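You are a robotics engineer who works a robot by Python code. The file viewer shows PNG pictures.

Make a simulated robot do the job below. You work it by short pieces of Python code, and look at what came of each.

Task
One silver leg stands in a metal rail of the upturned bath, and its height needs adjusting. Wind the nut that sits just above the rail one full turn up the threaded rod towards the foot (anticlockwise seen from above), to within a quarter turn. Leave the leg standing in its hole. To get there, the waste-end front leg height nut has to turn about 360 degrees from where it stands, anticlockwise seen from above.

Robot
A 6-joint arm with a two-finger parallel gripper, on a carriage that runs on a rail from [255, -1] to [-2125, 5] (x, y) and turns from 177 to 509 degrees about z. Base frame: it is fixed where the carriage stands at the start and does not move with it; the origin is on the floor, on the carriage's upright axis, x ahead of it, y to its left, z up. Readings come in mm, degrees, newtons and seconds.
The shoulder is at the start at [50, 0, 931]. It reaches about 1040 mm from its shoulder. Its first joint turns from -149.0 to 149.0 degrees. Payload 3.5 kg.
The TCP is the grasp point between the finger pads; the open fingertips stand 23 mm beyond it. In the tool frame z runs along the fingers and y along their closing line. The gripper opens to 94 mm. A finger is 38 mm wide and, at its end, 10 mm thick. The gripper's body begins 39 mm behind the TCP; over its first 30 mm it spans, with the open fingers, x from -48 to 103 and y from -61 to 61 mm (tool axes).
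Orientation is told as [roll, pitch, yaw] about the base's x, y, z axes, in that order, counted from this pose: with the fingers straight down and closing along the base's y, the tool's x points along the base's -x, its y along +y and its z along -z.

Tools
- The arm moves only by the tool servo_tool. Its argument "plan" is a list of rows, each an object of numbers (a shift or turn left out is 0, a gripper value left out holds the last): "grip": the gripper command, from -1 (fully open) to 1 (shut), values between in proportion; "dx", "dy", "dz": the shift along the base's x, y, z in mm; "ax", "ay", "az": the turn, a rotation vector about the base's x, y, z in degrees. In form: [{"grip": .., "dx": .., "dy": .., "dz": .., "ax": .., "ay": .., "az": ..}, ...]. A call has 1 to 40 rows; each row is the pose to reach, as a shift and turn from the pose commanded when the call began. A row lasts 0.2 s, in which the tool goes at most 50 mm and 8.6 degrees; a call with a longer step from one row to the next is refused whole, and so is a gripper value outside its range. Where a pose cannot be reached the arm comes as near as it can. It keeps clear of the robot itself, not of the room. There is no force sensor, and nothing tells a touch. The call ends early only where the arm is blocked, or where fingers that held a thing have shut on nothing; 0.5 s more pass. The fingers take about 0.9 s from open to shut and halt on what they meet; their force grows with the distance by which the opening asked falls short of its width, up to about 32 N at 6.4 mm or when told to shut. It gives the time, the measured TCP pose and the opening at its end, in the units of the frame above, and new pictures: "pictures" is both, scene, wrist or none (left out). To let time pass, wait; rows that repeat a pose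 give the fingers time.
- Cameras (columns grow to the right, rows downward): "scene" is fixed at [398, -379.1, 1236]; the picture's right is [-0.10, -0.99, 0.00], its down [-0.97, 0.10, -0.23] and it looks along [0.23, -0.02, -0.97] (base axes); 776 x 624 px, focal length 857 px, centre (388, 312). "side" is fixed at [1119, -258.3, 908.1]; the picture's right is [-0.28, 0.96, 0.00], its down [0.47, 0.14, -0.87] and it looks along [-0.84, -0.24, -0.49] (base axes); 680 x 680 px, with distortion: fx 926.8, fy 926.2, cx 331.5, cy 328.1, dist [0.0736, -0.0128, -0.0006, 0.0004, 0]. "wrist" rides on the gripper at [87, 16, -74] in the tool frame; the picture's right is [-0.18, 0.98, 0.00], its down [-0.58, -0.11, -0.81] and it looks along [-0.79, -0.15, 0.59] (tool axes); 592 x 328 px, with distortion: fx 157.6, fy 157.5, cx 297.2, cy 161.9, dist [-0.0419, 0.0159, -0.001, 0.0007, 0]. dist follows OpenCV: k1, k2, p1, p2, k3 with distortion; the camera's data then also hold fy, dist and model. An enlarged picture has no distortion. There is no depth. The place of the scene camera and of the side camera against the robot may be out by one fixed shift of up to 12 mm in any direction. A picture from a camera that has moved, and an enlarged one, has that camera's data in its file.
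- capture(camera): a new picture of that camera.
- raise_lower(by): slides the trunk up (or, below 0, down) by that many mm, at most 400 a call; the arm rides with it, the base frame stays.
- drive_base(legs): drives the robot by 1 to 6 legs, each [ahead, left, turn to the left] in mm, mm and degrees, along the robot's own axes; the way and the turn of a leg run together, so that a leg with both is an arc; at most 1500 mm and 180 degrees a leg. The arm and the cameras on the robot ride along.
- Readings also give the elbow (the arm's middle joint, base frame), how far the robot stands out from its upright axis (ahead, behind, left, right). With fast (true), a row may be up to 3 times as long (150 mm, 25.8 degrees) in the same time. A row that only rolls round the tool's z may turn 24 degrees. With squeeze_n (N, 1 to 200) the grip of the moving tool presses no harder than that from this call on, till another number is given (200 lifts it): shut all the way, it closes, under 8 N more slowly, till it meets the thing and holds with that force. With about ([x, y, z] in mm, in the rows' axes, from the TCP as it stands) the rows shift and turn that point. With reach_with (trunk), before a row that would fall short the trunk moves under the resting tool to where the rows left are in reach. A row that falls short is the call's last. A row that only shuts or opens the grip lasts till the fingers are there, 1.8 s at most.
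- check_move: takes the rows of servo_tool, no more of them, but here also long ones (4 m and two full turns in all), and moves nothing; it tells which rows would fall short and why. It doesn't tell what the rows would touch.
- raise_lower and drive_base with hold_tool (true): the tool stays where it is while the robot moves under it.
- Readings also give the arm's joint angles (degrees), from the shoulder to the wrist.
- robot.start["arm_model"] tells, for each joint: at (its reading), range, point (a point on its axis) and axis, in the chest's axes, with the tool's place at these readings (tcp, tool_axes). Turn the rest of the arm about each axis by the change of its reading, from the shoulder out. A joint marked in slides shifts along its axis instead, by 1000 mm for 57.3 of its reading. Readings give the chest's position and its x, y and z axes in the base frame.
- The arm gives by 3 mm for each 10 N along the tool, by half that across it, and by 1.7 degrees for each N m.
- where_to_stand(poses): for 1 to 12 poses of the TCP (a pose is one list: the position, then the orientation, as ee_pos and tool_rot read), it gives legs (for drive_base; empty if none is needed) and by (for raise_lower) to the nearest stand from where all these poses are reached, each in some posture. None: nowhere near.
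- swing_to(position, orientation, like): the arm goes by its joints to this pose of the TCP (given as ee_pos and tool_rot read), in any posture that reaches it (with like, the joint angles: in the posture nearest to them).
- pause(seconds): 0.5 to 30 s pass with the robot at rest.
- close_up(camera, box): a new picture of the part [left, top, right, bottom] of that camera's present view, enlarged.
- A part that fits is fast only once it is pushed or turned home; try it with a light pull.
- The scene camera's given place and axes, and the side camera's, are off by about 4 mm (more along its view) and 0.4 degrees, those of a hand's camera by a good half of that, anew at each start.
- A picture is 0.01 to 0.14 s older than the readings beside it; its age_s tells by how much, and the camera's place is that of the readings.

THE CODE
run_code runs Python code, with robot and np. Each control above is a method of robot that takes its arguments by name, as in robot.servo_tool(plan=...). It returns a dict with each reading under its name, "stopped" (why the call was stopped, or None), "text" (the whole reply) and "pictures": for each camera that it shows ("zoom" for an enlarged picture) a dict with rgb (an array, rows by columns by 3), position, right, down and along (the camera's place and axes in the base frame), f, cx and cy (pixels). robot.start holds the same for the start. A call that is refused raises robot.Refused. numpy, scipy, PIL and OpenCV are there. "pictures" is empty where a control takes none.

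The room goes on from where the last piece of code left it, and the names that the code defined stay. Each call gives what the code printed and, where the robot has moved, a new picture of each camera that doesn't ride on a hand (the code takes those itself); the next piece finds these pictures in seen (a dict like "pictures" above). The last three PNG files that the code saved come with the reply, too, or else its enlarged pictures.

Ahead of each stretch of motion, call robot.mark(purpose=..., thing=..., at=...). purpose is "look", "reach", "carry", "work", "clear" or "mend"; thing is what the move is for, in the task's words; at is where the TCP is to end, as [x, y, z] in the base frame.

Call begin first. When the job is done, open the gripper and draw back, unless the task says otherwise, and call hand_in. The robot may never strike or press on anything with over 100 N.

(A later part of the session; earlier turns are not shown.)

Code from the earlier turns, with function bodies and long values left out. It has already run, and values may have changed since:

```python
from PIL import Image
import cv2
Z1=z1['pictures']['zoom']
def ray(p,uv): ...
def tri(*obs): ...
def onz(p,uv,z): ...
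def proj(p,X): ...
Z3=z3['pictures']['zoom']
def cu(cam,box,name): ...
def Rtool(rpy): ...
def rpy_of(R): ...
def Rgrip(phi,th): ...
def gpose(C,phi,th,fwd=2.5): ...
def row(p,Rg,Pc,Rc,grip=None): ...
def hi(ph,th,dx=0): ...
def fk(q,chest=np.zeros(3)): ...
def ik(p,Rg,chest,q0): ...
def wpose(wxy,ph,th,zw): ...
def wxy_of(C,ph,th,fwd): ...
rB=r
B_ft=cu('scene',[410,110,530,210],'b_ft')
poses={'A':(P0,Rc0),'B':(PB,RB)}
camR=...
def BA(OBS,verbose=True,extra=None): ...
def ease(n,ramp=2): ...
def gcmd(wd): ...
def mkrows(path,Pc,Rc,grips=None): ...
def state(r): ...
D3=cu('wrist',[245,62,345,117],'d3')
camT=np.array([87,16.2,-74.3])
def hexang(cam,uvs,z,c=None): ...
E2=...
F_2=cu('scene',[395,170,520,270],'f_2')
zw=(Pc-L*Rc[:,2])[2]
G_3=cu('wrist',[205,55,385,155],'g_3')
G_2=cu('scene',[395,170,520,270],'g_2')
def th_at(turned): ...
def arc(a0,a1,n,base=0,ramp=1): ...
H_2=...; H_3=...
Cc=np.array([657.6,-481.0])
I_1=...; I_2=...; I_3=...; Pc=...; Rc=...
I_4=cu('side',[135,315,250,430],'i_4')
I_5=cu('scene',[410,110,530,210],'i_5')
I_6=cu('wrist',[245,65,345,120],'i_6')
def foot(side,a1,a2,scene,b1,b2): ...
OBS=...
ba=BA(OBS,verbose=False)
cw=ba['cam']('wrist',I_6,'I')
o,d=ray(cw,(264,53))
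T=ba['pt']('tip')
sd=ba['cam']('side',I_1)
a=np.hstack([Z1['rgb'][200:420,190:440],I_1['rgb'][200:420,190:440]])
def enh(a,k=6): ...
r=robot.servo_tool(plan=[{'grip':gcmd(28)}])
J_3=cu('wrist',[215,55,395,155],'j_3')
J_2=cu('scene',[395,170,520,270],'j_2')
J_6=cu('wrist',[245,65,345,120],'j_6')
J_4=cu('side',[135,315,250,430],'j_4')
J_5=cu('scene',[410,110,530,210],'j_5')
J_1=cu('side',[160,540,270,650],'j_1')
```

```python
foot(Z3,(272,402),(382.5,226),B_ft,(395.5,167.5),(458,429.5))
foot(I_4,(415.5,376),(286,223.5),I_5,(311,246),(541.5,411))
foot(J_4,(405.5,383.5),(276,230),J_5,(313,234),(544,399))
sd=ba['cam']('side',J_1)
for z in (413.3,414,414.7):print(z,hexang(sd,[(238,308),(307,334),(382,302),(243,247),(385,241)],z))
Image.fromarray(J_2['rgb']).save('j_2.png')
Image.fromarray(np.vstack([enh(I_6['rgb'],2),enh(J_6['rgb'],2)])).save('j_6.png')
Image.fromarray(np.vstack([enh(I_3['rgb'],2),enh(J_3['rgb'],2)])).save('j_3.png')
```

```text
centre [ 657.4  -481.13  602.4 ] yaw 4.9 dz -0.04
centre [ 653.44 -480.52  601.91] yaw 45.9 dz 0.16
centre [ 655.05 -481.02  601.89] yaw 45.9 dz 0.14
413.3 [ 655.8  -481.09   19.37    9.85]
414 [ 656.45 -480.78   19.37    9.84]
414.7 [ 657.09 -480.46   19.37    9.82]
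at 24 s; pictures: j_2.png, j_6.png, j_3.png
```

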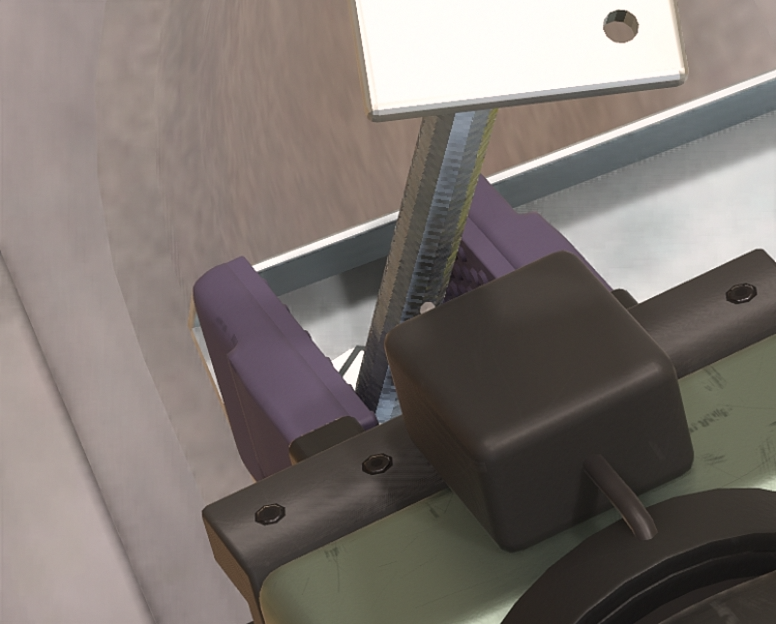

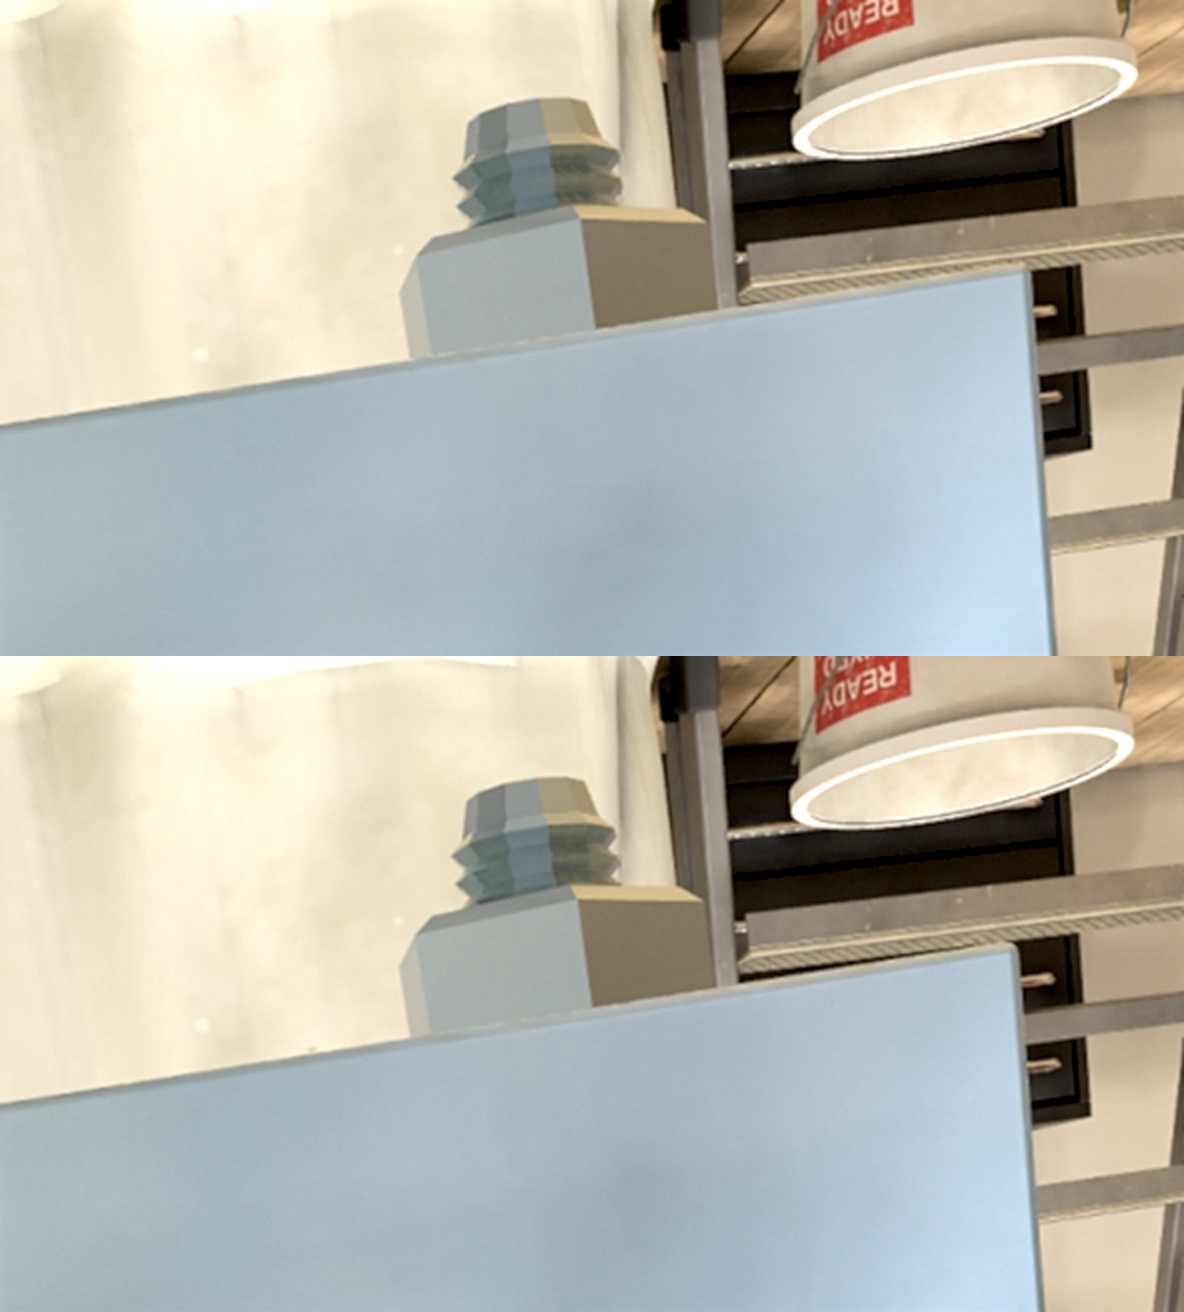

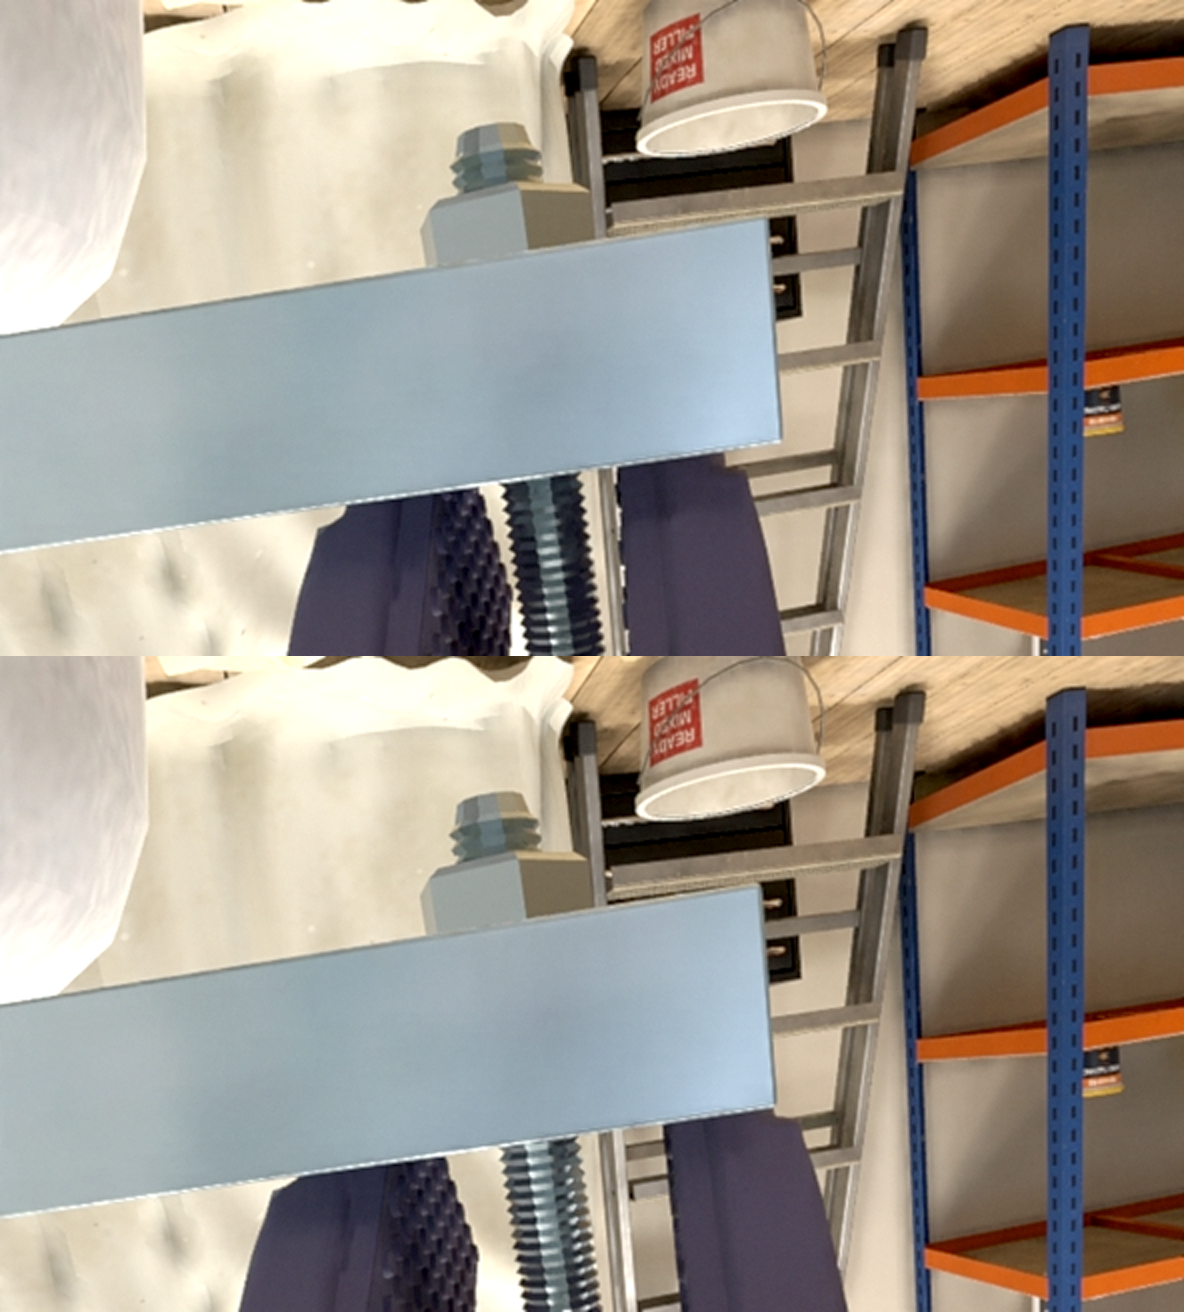

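```python
def hole(Z,uv,rad=26):
    u,v=map(int,uv);g=Z['rgb'][v-rad:v+rad,u-rad:u+rad].astype(float).mean(2)
    bg=np.median(np.r_[g[0],g[-1],g[:,0],g[:,-1]]);m=(g<bg-28).astype(np.uint8)
    cs,_=cv2.findContours(m,cv2.RETR_EXTERNAL,cv2.CHAIN_APPROX_NONE);c=cv2.convexHull(max(cs,key=cv2.contourArea));M=cv2.moments(c)
    return (round(u-rad+M['m10']/M['m00'],2),round(v-rad+M['m01']/M['m00'],2))
for Z in (E2,F_2,G_2,H_2):print(hole(Z,(535,56)))
K_4=cu('side',[135,315,250,430],'k_4');K_5=cu('scene',[410,110,530,210],'k_5')
print(hole(J_5,(313,234)),hole(K_5,(313,234)),hole(J_4,(405,383)),hole(K_4,(405,383)))
OBS+=[('wrist',J_3,(387,225),'n_top','J'),('wrist',J_6,(508,145),'n_bot','J'),('scene',J_2,(243,257),'Rm2','J'),
('side',J_1,(160,270),'Lm2','J'),('side',J_1,(420,258),'Rm2','J'),('side',J_1,(192,319),'Lp2','J'),('side',J_1,(440,309),'Rp2','J')]
ba=BA(OBS,verbose=False)
cmd={'E':(662.35,-479.25,460.5),'F':(662.35,-479.25,438.1),'G':(662.01,-479.52,437.38),'H':(660.51,-477.35,437.51),'I':(652.95,-482.63,438.08),'J':(652.95,-482.63,438.08)}
for n in 'EFGHIJ':
    p,Rm=ba['pose'](n);print(n,p.round(2),'corner',(p+Rm@[19,0,23]).round(2),'offset',(p-cmd[n]).round(2))
sd=ba['cam']('side',J_1)
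print(hexang(sd,[(238,308),(307,334),(382,302),(243,247),(385,241)],413.3),hexang(sd,[(231,317),(300,342),(375,309),(379,249),(236,255)],413.3))
print(tri((sd,(375,309)),(ba['cam']('scene',F_2),(360,339))),tri((sd,(382,302)),(ba['cam']('scene',J_2),(358,346))))
```

```text
(535.24, 56.74)
(535.24, 56.74)
(535.22, 56.73)
(535.3, 56.66)
(312.69, 234.09) (312.69, 234.1) (405.06, 383.35) (405.06, 383.35)
E [ 662.42 -479.47  460.75] corner [ 655.96 -481.83  431.72] offset [ 0.07 -0.22  0.25]
F [ 661.85 -479.54  439.08] corner [ 655.38 -481.9   410.06] offset [-0.5  -0.29  0.98]
G [ 660.96 -479.99  438.73] corner [ 654.53 -482.31  409.69] offset [-1.05 -0.47  1.35]
H [ 659.75 -477.94  438.74] corner [ 655.52 -483.43  409.73] offset [-0.76 -0.59  1.23]
I [ 652.12 -482.34  439.06] corner [ 658.9 -480.1  410.1] offset [-0.83  0.29  0.98]
J [ 650.98 -482.19  438.25] corner [ 657.59 -479.92  409.24] offset [-1.97  0.44  0.17]
[ 655.54 -481.11   19.38    9.85] [ 656.98 -481.4    19.63    9.85]
(array([ 663.6, -473.8,  418.4]), [4.1, 4.1]) (array([ 662.5, -473.3,  418.5]), [4.1, 4.1])
at 24 s; pictures: k_4.png, k_5.png
```

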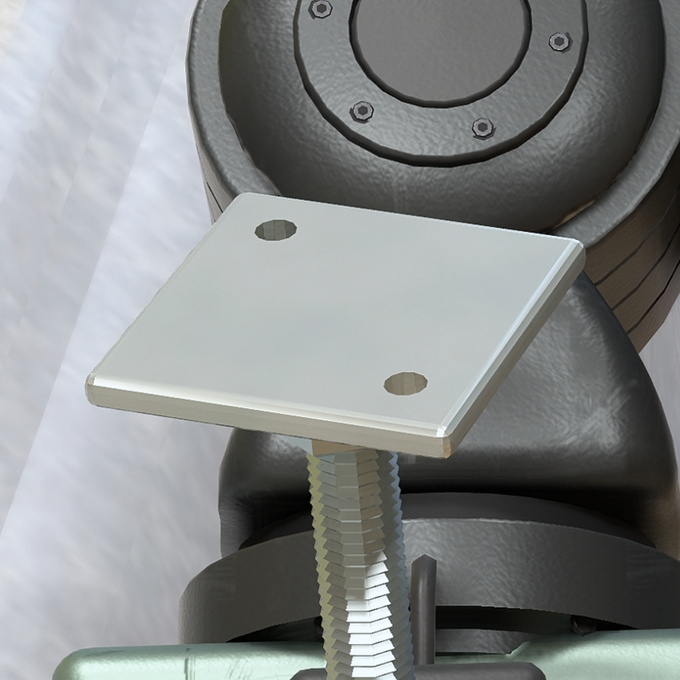

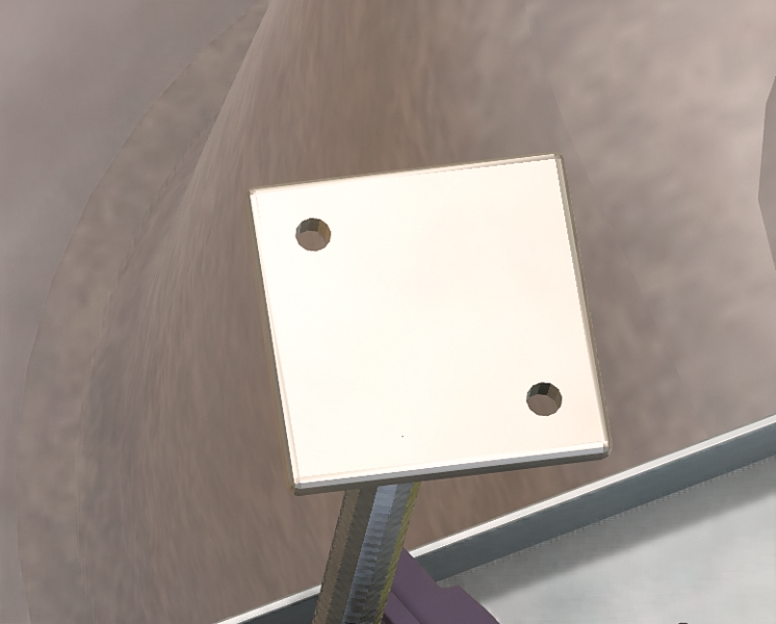

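```python
Hc=np.array([657.15,-481.4])   # centre of the hole
def offs(ph):
    t=(ph+160.7)/180;return np.array([-0.6,-0.35])*(1-t)+np.array([-1.9,0.4])*t
Nn=np.array([655.7,-481.1])
PH1=-160.9
phs=[19.3,17.5,13.0]+list(np.linspace(13.0,-153,21)[1:])+[-158.5,PH1,PH1]
ths=[55.2,57.4,58.6]+[58.6]*19+[58.0]+[56.2,54.0,52.8]
path=[]
for ph,th in zip(phs,ths):
    t=(19.3-ph)/(19.3-PH1);c=Cc*(1-t)+(Nn-offs(PH1))*t
    path.append(wpose(wxy_of(c,ph,th,2+.3*t),ph,th,zw))
rows=mkrows(path,Pc,Rc)
ck=robot.check_move(plan=rows)['text'];print(ck)
if ck.startswith('every'):
    robot.mark(purpose='reach',thing='waste-end front leg height nut',at=path[-1][0].round().tolist())
    r=robot.servo_tool(plan=rows);print(r['text']);Pc,Rc=path[-1];print(Pc)
    poses['K']=state(r);cmd['K']=Pc.copy()
    K_3=cu('wrist',[205,55,385,155],'k_3')
    K_5=cu('scene',[410,110,530,210],'k_5');print(hole(K_5,(313,234)))
    K_2=cu('scene',[395,170,520,270],'k_2')
```

```text
rows 26 max step 5.6 8.3
would fall short: row 25, 26 (row 25: the arm can't take that pose from this posture; short by 1.0 mm and 239.0 degrees; another posture of the arm reaches the last pose; with reach_with the robot looks for a place from which the rows are in reach)
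at 24 s; pictures: scene, side
```

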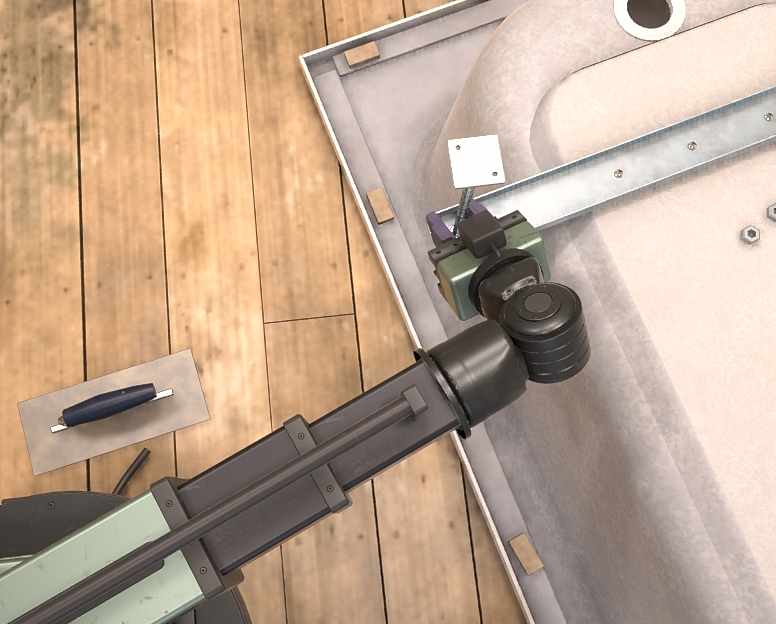

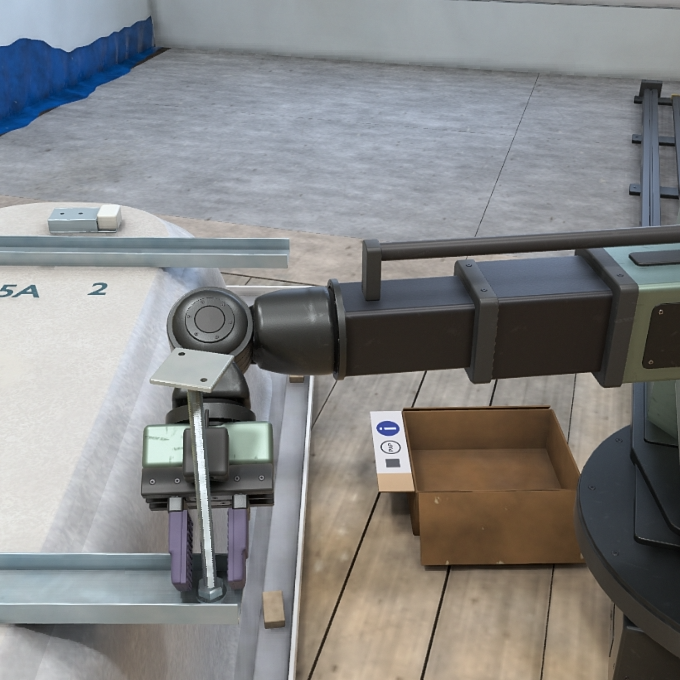

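```python
PH1=-160.5
phs=[19.3,17.5,13.0]+list(np.linspace(13.0,-153,21)[1:])+[-158.5,PH1,PH1]
path=[]
for ph,th in zip(phs,ths):
    t=(19.3-ph)/(19.3-PH1);c=Cc*(1-t)+(Nn-offs(PH1))*t
    path.append(wpose(wxy_of(c,ph,th,2+.3*t),ph,th,zw))
rows=mkrows(path,Pc,Rc)
ck=robot.check_move(plan=rows)['text'];print(ck)
if ck.startswith('every'):
    robot.mark(purpose='reach',thing='waste-end front leg height nut',at=path[-1][0].round().tolist())
    r=robot.servo_tool(plan=rows);print(r['text']);Pc,Rc=path[-1];print(Pc)
    poses['K']=state(r);cmd['K']=Pc.copy()
    K_3=cu('wrist',[205,55,385,155],'k_3')
    K_5=cu('scene',[410,110,530,210],'k_5');print(hole(K_5,(313,234)))
    K_2=cu('scene',[395,170,520,270],'k_2')
```

```text
rows 26 max step 5.6 8.3
every row is in reach
clock: 29.8
ee_pos: [659.2, -478.8, 438.8]
tool_rot: [0.2, -53.1, -160.6]
grip_width: 28.0
joint angles: [40.7, 0.0, 7.5, 7.5, -49.1, -113.3, 109.0]
elbow: [713.1, -365.5, 542.5]
joints allow a turn about the tool's z of: [60.0, -100.0]
trunk travel left (down, up): [-67.0, 903.0]
robot x, y, heading: [237.8, -1.1, -0.0]
stands out: [615.0, 2573.0, 220.0, 518.0]
chest position: [239.4, -0.0, 542.2]
chest axes: [[1.0, -0.003, 0.0], [0.003, 1.0, 0.0], [0.0, 0.0, 1.0]]
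[ 660.57425444 -479.23775196  437.6216868 ]
phi -160.44 th 53.10 ytilt 0.12 corner [ 652.6 -481.2  409.8] wrist [ 788.7 -432.5  542.1] w 28.0 [40.7, 0.0, 7.5, 7.5, -49.1, -113.3, 109.0] None
(308.92, 226.77)
at 30 s; pictures: scene, side, k_3.png, k_5.png, k_2.png
```

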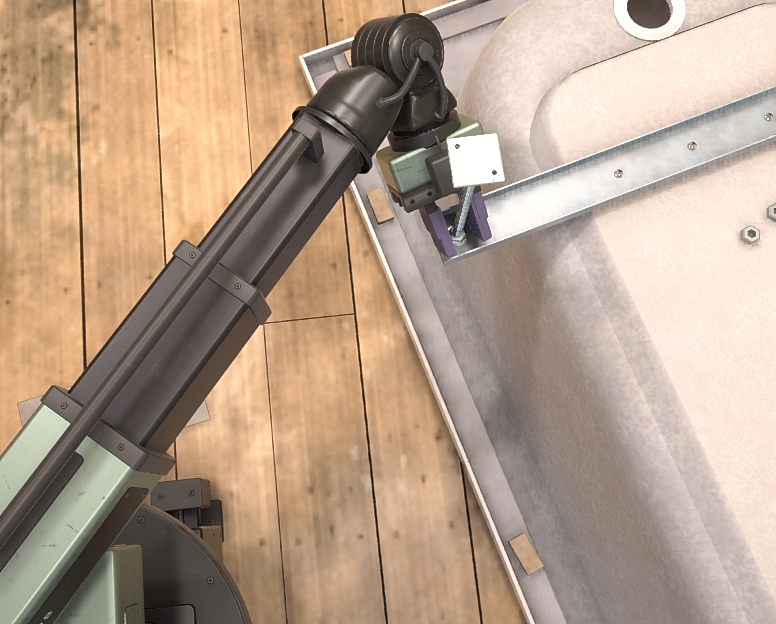

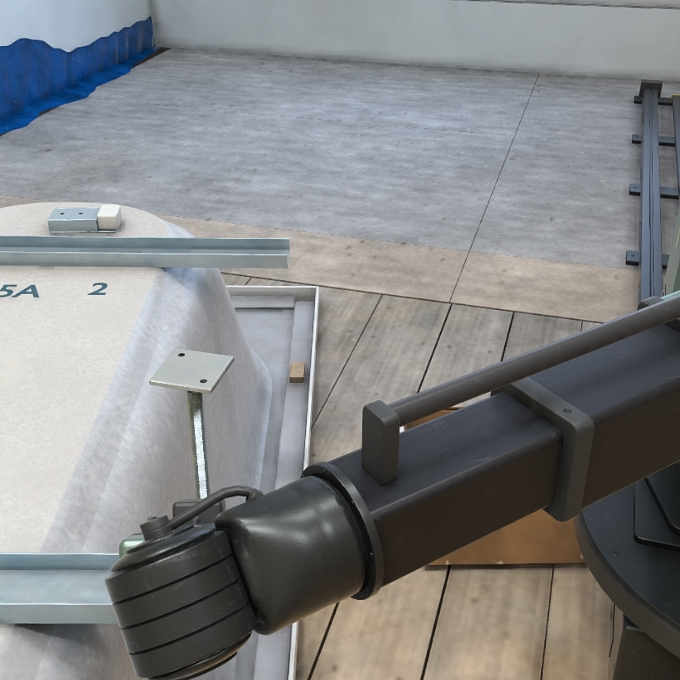

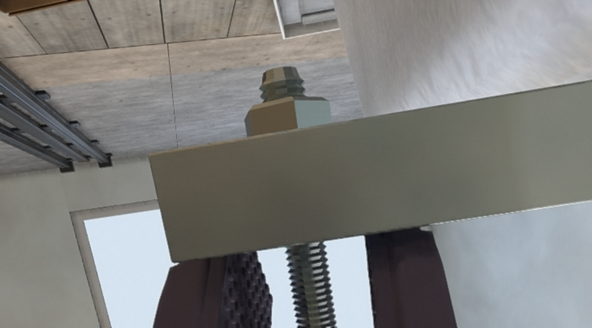

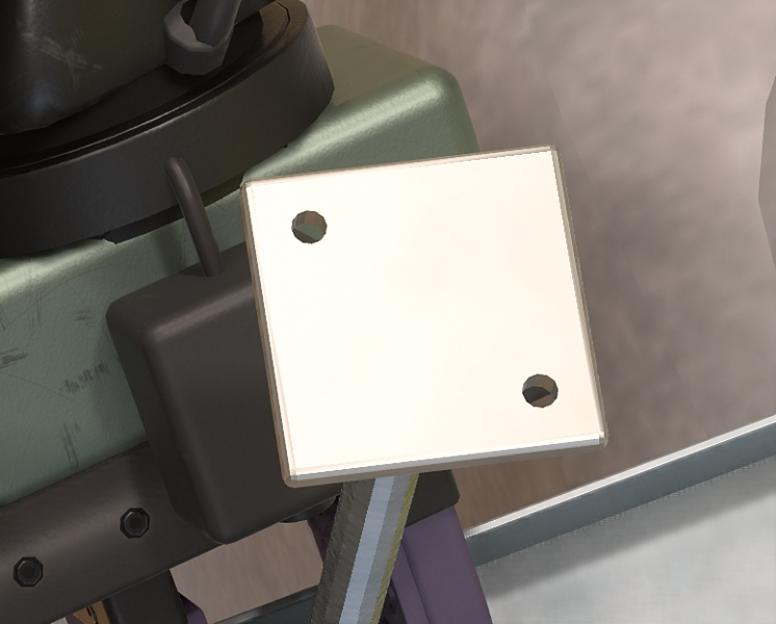

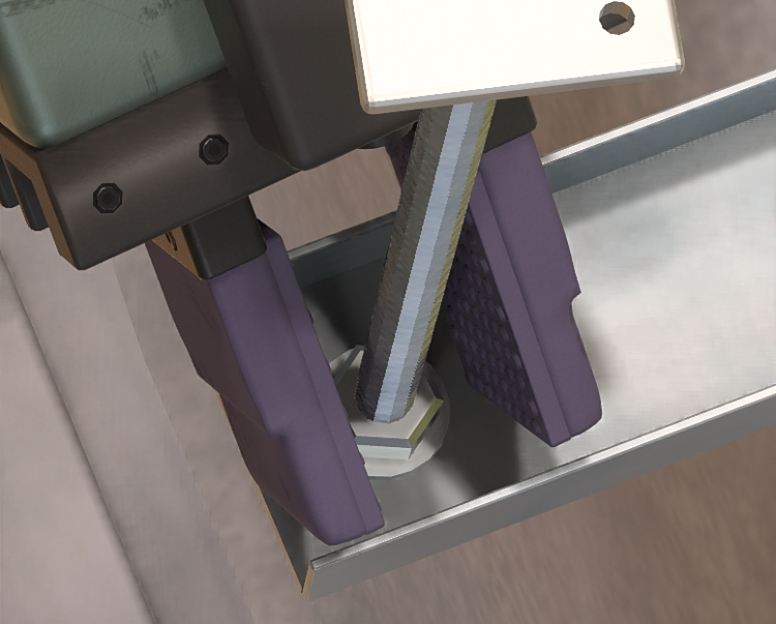

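```python
OBS+=[('wrist',K_3,(171,262),'f_top','K'),('wrist',K_3,(148,155),'f_bot','K'),('scene',K_2,(385,525),'Lm2','K'),('scene',K_2,(552,447),'Rm2','K')]
ba=BA(OBS,verbose=False)
p,Rm=ba['pose']('K');print('corner',(p+Rm@[19,0,23]).round(2),'offset',(p-cmd['K']).round(2))
def footnow(yaw_guess,tag,a=None,b=None):
    Zs=cu('side',[135,315,250,430],tag+'_4');Zc=cu('scene',[410,110,530,210],tag+'_5');return Zs,Zc
K_4=cu('side',[135,315,250,430],'k_4')
print(hole(K_4,(407,389)),hole(K_4,(277,235)))
foot(K_4,hole(K_4,(407,389)),hole(K_4,(277,235)),K_5,hole(K_5,(309,227)),hole(K_5,(540,390)))
print(hexang(ba['cam']('scene',K_2),[(362,346),(444,401),(411,447)],413.3),hexang(ba['cam']('scene',F_2),[(362,338),(445,393),(412,439)],413.3))
d=(Pc+Rc@[19,0,23])[:2]+offs(PH1)-Hc;f=np.array([np.cos(np.radians(PH1)),np.sin(np.radians(PH1))]);print('fwd about hole',d@f,'lat',d@Rc[:2,1])
FW=5.4
def spose(ph,fw=FW,lat=0,th=None):
    th=52.8+0.25*(ph-PH1)/180 if th is None else th
    y=np.array([-np.sin(np.radians(ph)),np.cos(np.radians(ph))])
    return wpose(wxy_of(Hc-offs(ph)+lat*y,ph,th,fw),ph,th,zw)
lat0=d@Rc[:2,1]
path=[(Pc,Rc),spose(PH1,lat=lat0)]+[spose(PH1+32*t,lat=lat0*(1-t)) for t in ease(9,1)]
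rows=mkrows(path,Pc,Rc,[1]*len(path));rows[0]={'grip':1}
ck=robot.check_move(plan=rows)['text'];print(ck)
if ck.startswith('every'):
    robot.mark(purpose='work',thing='waste-end front leg height nut',at=path[-1][0].round().tolist())
    r=robot.servo_tool(plan=rows);print(r['text']);Pc,Rc=path[-1];print(Pc)
    poses['M']=state(r);cmd['M']=Pc.copy()
    M_4=cu('side',[135,315,250,430],'m_4')
    M_3=cu('wrist',[215,55,395,155],'m_3')
    M_5=cu('scene',[410,110,530,210],'m_5')
    M_2=cu('scene',[395,170,520,270],'m_2')
```

```text
corner [ 653.03 -481.7   409.33] offset [-0.99 -0.06  0.71]
(404.08, 390.53) (274.15, 234.78)
centre [ 656.23 -480.6   602.01] yaw 45.9 dz -0.12
[ 656.32 -481.4    17.98    9.47] [ 657.65 -481.67   18.32    9.52]
fwd about hole 3.5666881043134526 lat -0.7668123932165578
rows 11 max step 1.8 4.0
every row is in reach
clock: 32.9
ee_pos: [659.3, -479.8, 438.4]
tool_rot: [0.4, -52.9, -128.7]
grip_width: 17.9
joint angles: [39.0, 0.0, 5.4, 5.4, -52.9, -89.2, 89.7]
elbow: [668.2, -308.5, 542.8]
joints allow a turn about the tool's z of: [80.0, -260.0]
trunk travel left (down, up): [-67.0, 903.0]
robot x, y, heading: [237.8, -1.1, -0.0]
stands out: [568.0, 2573.0, 220.0, 513.0]
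chest position: [237.3, -0.1, 542.1]
chest axes: [[1.0, -0.0031, 0.0], [0.0031, 1.0, -0.0001], [0.0, 0.0001, 1.0]]
[ 658.88851925 -480.04521421  437.72799168]
phi -128.38 th 52.90 ytilt 0.24 corner [ 655.1 -485.3  409.4] wrist [ 744.1 -372.   542.1] w 17.9 [39.0, 0.0, 5.4, 5.4, -52.9, -89.2, 89.7] None
at 33 s; pictures: scene, side, m_3.png, m_5.png, m_2.png
```

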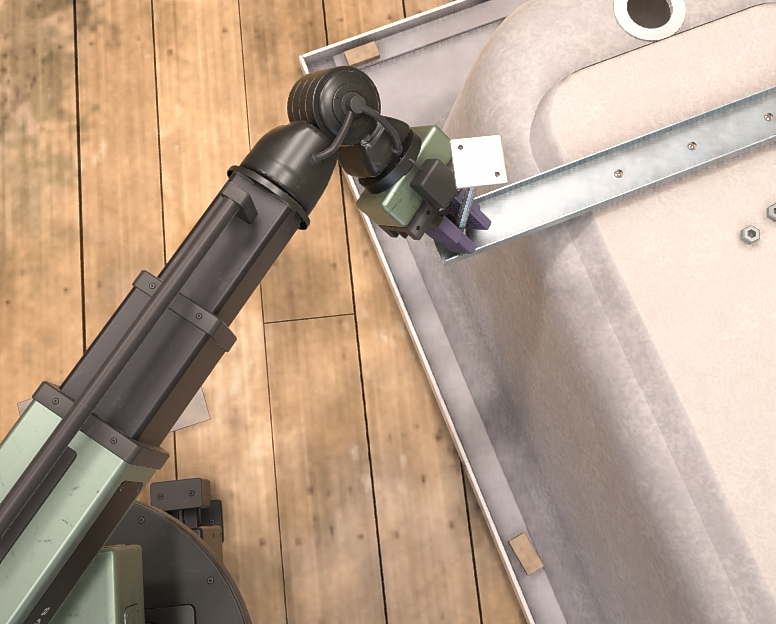

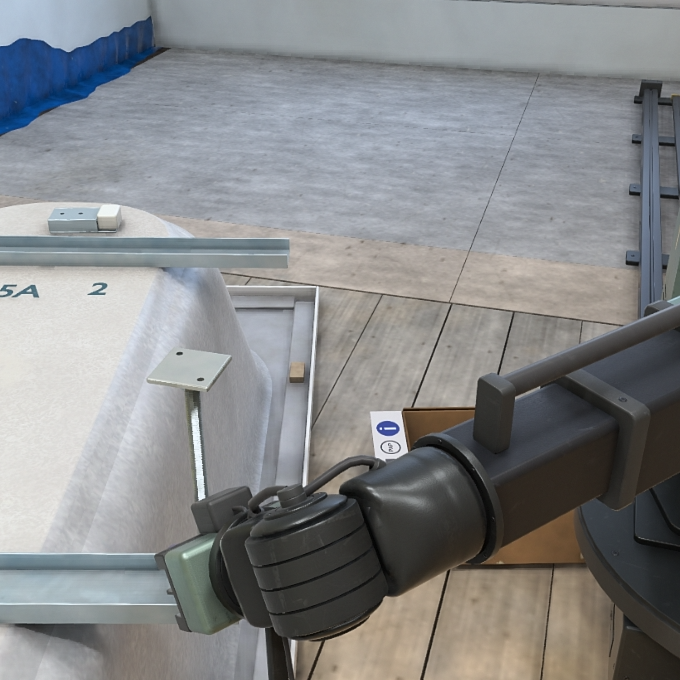

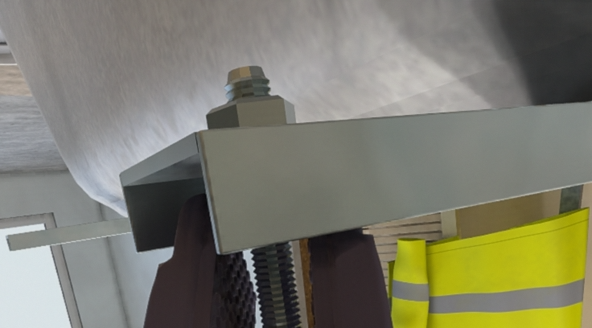

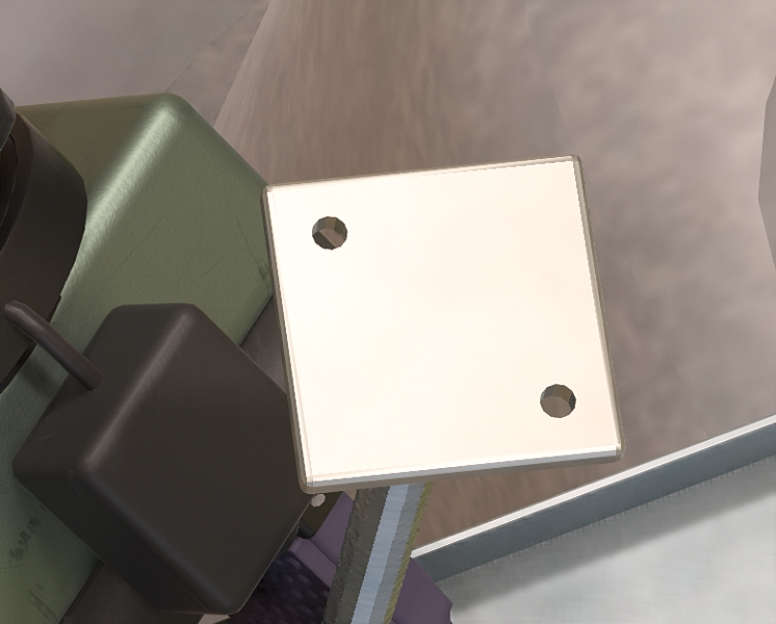

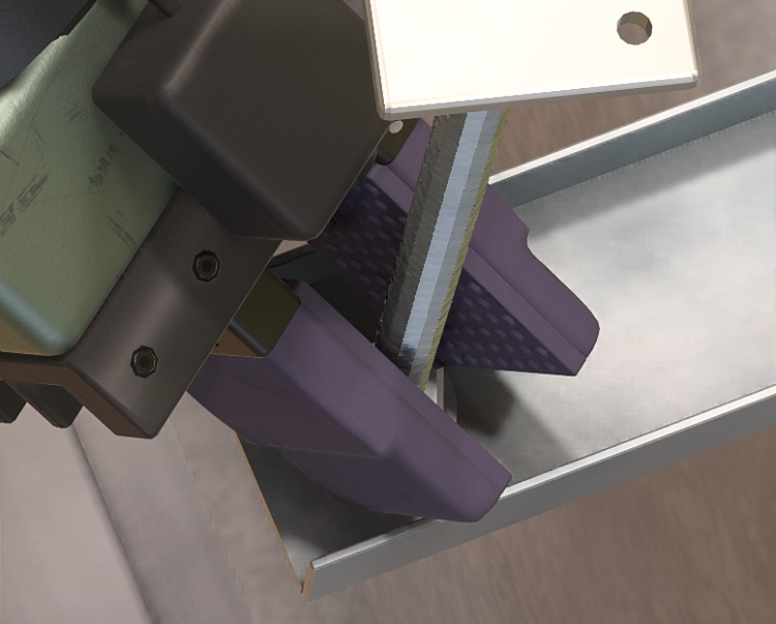

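```python
def findholes(Zc):
    g=Zc['rgb'].astype(float).mean(2);m=(g>215).astype(np.uint8)
    cs,h=cv2.findContours(m,cv2.RETR_CCOMP,cv2.CHAIN_APPROX_NONE);out=[]
    for c,hh in zip(cs,h[0]):
        if hh[3]>=0 and 700<cv2.contourArea(c)<1400:
            M=cv2.moments(cv2.convexHull(c));out.append((M['m10']/M['m00'],M['m01']/M['m00']))
    return sorted(out,key=lambda q:q[0]+q[1])
def footyaw(Zc,z=602):
    hs=findholes(Zc);cc=ba['cam']('scene',Zc);X=[onz(cc,h,z) for h in hs];d=X[0]-X[1]
    print(np.round(hs,1).tolist(),'centre',((X[0]+X[1])/2).round(2),'yaw %.1f'%np.degrees(np.arctan2(d[1],d[0])));return hs,X
for Z in (B_ft,K_5,M_5):footyaw(Z)
path=[spose(PH1+32+148*t) for t in ease(33,1)]
rows=mkrows(path,Pc,Rc)
ck=robot.check_move(plan=rows)['text'];print(ck)
if ck.startswith('every'):
    robot.mark(purpose='work',thing='waste-end front leg height nut',at=path[-1][0].round().tolist())
    r=robot.servo_tool(plan=rows);print(r['text']);Pc,Rc=path[-1];print(Pc)
    poses['N']=state(r);cmd['N']=Pc.copy()
    N_3=cu('wrist',[215,55,395,155],'n_3')
    N_2=cu('scene',[395,170,520,270],'n_2')
    N_4=cu('side',[135,315,250,430],'n_4')
    N_5=cu('scene',[410,110,530,210],'n_5')
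    N_1=cu('side',[160,540,270,650],'n_1')
    footyaw(N_5)
```

```text
[[395.4, 167.0], [458.0, 429.7]] centre [ 657.64 -481.08  602.  ] yaw 5.0
[[308.9, 226.7], [539.8, 390.4]] centre [ 656.22 -480.54  602.  ] yaw 46.1
[[329.3, 232.5], [557.5, 400.6]] centre [ 654.86 -482.83  602.  ] yaw 45.0
rows 33 max step 0.2 4.6
every row is in reach
clock: 39.9
ee_pos: [655.2, -481.9, 438.3]
tool_rot: [-0.2, -53.3, 19.4]
grip_width: 17.9
joint angles: [65.6, 0.0, 5.1, 5.1, 53.2, -86.0, -87.2]
elbow: [485.8, -437.9, 541.4]
joints allow a turn about the tool's z of: [260.0, -80.0]
trunk travel left (down, up): [-67.0, 903.0]
robot x, y, heading: [237.8, -1.1, -0.0]
stands out: [453.0, 2573.0, 220.0, 581.0]
chest position: [238.7, -0.6, 542.0]
chest axes: [[1.0, -0.003, 0.0003], [0.003, 1.0, -0.0001], [-0.0003, 0.0001, 1.0]]
[ 657.58144243 -482.32138835  438.22046382]
phi 19.24 th 53.30 ytilt -0.12 corner [ 661.9 -479.6  409.3] wrist [ 524.9 -527.1  541.1] w 17.9 [65.6, 0.0, 5.1, 5.1, 53.2, -86.0, -87.2] None
[[300.8, 221.9], [549.9, 358.5]] centre [ 658.7  -481.02  602.  ] yaw 53.0
at 40 s; pictures: scene, side, n_4.png, n_5.png, n_1.png
```

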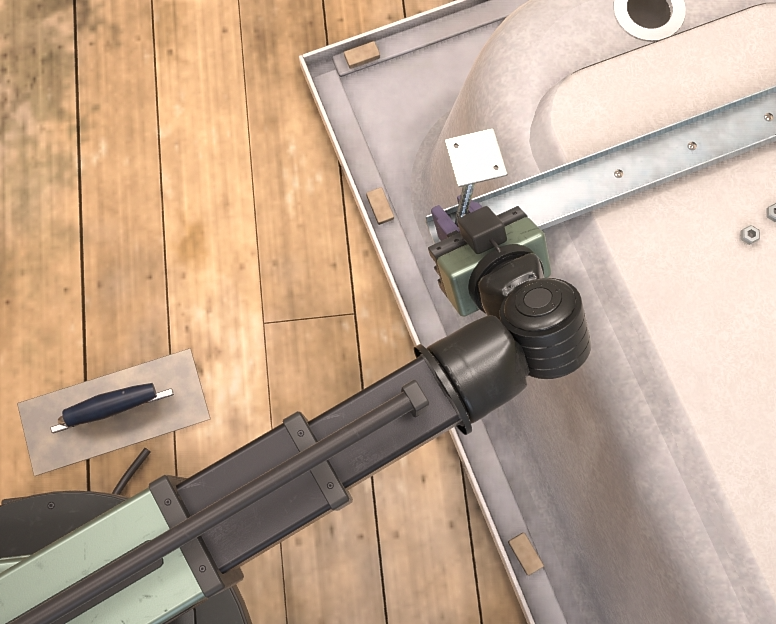

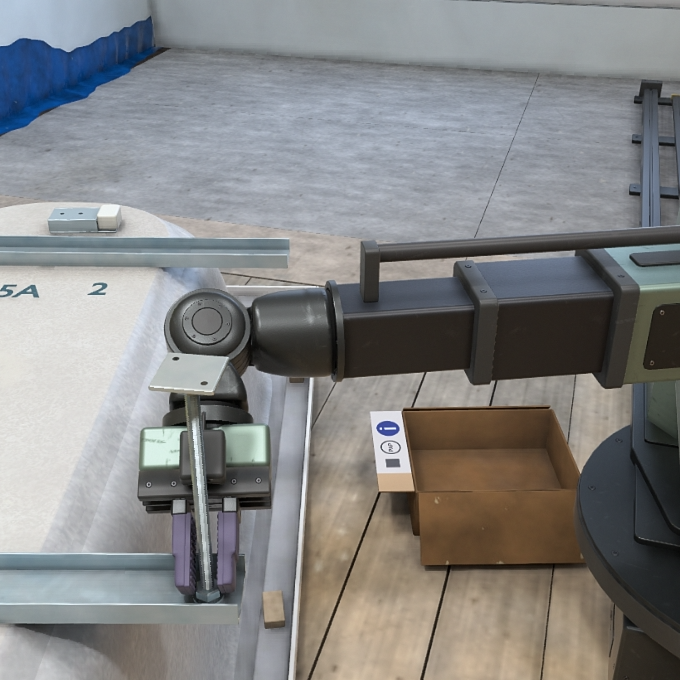

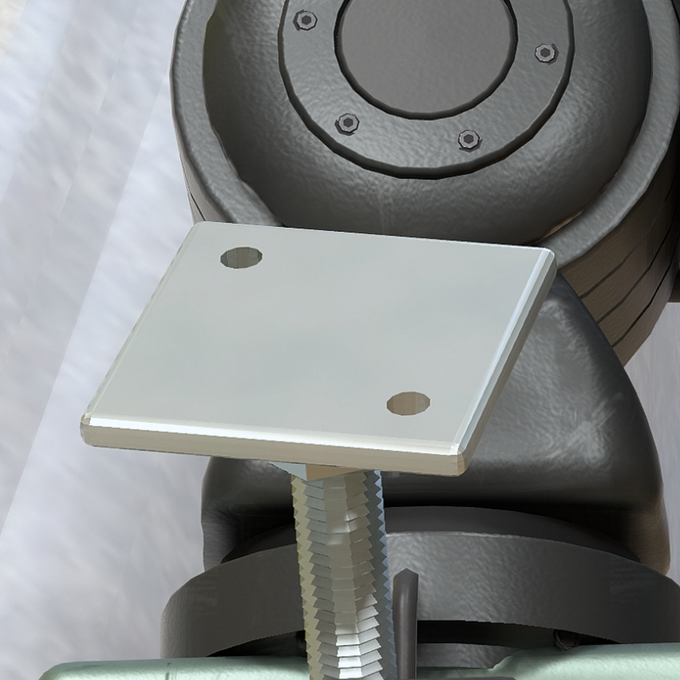

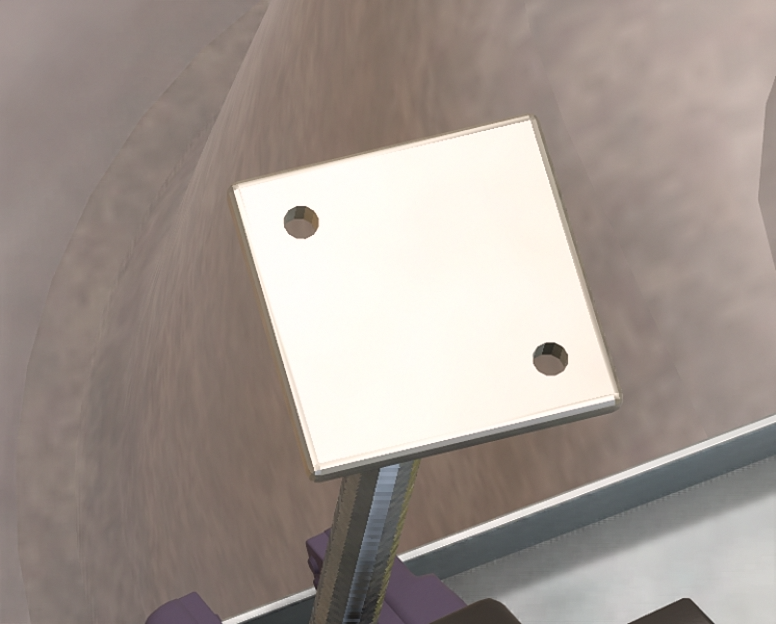

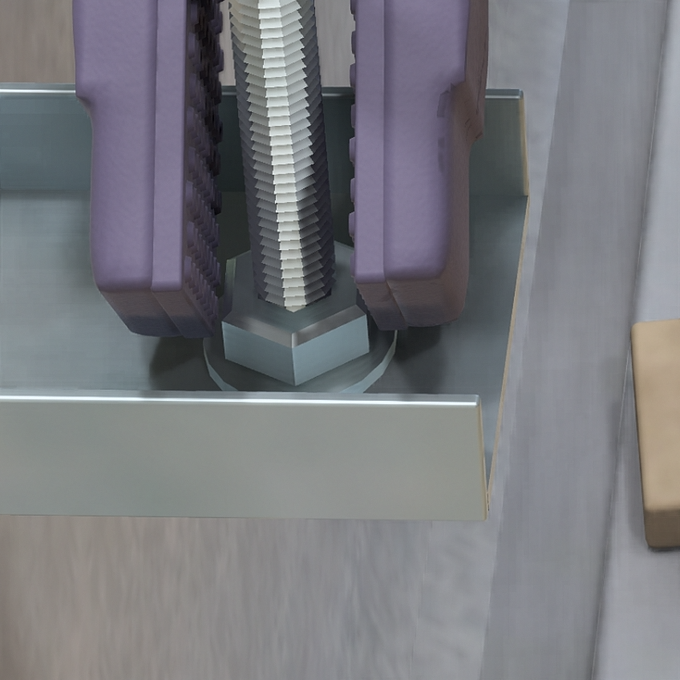

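```python
hs,X=footyaw(N_5)
foot(N_4,hole(N_4,(408,403),30),hole(N_4,(241,257),30),N_5,hs[0],hs[1])
foot(N_4,(408.5,403.5),(241.5,257.5),N_5,hs[0],hs[1])
foot(Z3,(272,402),(382.5,226),B_ft,(395.4,167.0),(458,429.7))
sd=ba['cam']('side',N_1)
print(hexang(sd,[(223,321),(292,347),(366,315),(228,260)],413.3),hexang(sd,[(231,317),(300,342),(375,309),(236,255)],413.3))
OBS+=[('side',N_1,(182,289),'Lm3','N'),('side',N_1,(355,281),'Rm3','N'),('side',N_1,(213,336),'Lp3','N'),('side',N_1,(379,330),'Rp3','N'),
('scene',M_2,(512,477),'Lm3','M'),('scene',M_2,(576,376),'Rm3','M'),('wrist',M_3,(219,255),'f_top','M'),('wrist',M_3,(201,131),'f_bot','M'),('wrist',M_3,(137,252),'n_top','M')]
ba=BA(OBS,verbose=False)
for n in 'IJKMN':
    p,Rm=ba['pose'](n);print(n,'corner',(p+Rm@[19,0,23]).round(2),'offset',(p-cmd[n]).round(2))
path=[spose(ph) for ph in np.arange(24,70,4.)]
print(robot.check_move(plan=mkrows(path,Pc,Rc))['text'])
q=r['joint angles']
for ph,(p,Rg) in zip(np.arange(24,70,4.),path):
    q=ik(p,Rg,np.array([238.5,0,542]),q);print(ph,q.round(1),(p+Rg@[90,16,-80]).round())
cs=ba['cam']('scene',rB['pictures']['scene']);im=rB['pictures']['scene']['rgb'].copy()
for ph,col in ((19.5,(0,160,0)),(55,(255,0,0))):
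    p,Rg=spose(ph)
    pts=np.array([p+Rg@(camT+camR@[a,b,c]) for a in (-17,17) for b in (-17,17) for c in (0,-32)]);print(pts[:,2].min())
    cv2.polylines(im,[cv2.convexHull(proj(cs,pts).astype(np.int32))],True,col,1)
Image.fromarray(im).save('clr.png');Image.fromarray(N_3['rgb']).save('n_3.png')
Image.fromarray(robot.capture(camera='wrist')['pictures']['wrist']['rgb']).resize((1184,656)).save('wn.png')
```

```text
[[300.8, 221.9], [549.9, 358.5]] centre [ 658.7  -481.02  602.  ] yaw 53.0
centre [ 659.02 -481.2   601.3 ] yaw 52.8 dz -0.21
centre [ 659.02 -481.16  601.28] yaw 52.8 dz -0.22
centre [ 657.44 -481.06  602.55] yaw 4.9 dz 0.00
[ 657.95 -481.99   19.27    9.78] [ 656.9  -481.39   19.75    9.83]
I corner [ 658.96 -479.95  410.07] offset [-0.77  0.44  0.96]
J corner [ 657.65 -479.78  409.22] offset [-1.91  0.58  0.14]
K corner [ 653.06 -481.7   409.32] offset [-0.95 -0.07  0.7 ]
M corner [ 654.55 -484.61  409.25] offset [-0.16  0.9   0.54]
N corner [ 661.89 -480.41  409.69] offset [-2.4  -0.36  0.45]
rows 12 max step 0.2 4.5
would fall short: row 11, 12 (row 11: joint 5 at its end (1 is at the shoulder); short by 2.0 mm and 5.0 degrees; no clear posture reaches the last pose from here; with reach_with the robot looks for a place from which the rows are in reach)
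24.0 [ 65.7   0.    5.5   5.5  53.1 -89.7 -89.8] [ 543. -516.  414.]
28.0 [ 65.6   0.    5.7   5.7  53.  -92.9 -92.2] [ 546. -524.  414.]
32.0 [ 65.5   0.    6.    6.   52.8 -96.  -94.5] [ 549. -532.  414.]
36.0 [ 65.4   0.    6.3   6.3  52.5 -99.1 -96.9] [ 553. -539.  414.]
40.0 [  65.2    0.     6.6    6.6   52.1 -102.1  -99.3] [ 557. -547.  414.]
44.0 [  64.9    0.     6.8    6.8   51.5 -105.  -101.6] [ 562. -553.  414.]
48.0 [  64.6    0.     7.1    7.1   50.9 -107.9 -104. ] [ 567. -560.  414.]
52.0 [  64.3    0.     7.4    7.4   50.1 -110.7 -106.5] [ 573. -566.  414.]
56.0 [  63.9    0.     7.6    7.6   49.1 -113.5 -109. ] [ 579. -572.  414.]
60.0 [  63.4    0.     7.8    7.8   48.  -116.1 -111.6] [ 586. -578.  414.]
64.0 [  63.     0.     8.1    8.1   46.8 -118.7 -114.3] [ 593. -582.  414.]
68.0 [  62.4    0.     8.3    8.3   45.4 -121.3 -117.1] [ 600. -587.  414.]
385.80697742747526
385.8058141059821
at 40 s; pictures: scene, side, clr.png, n_3.png, wn.png
```

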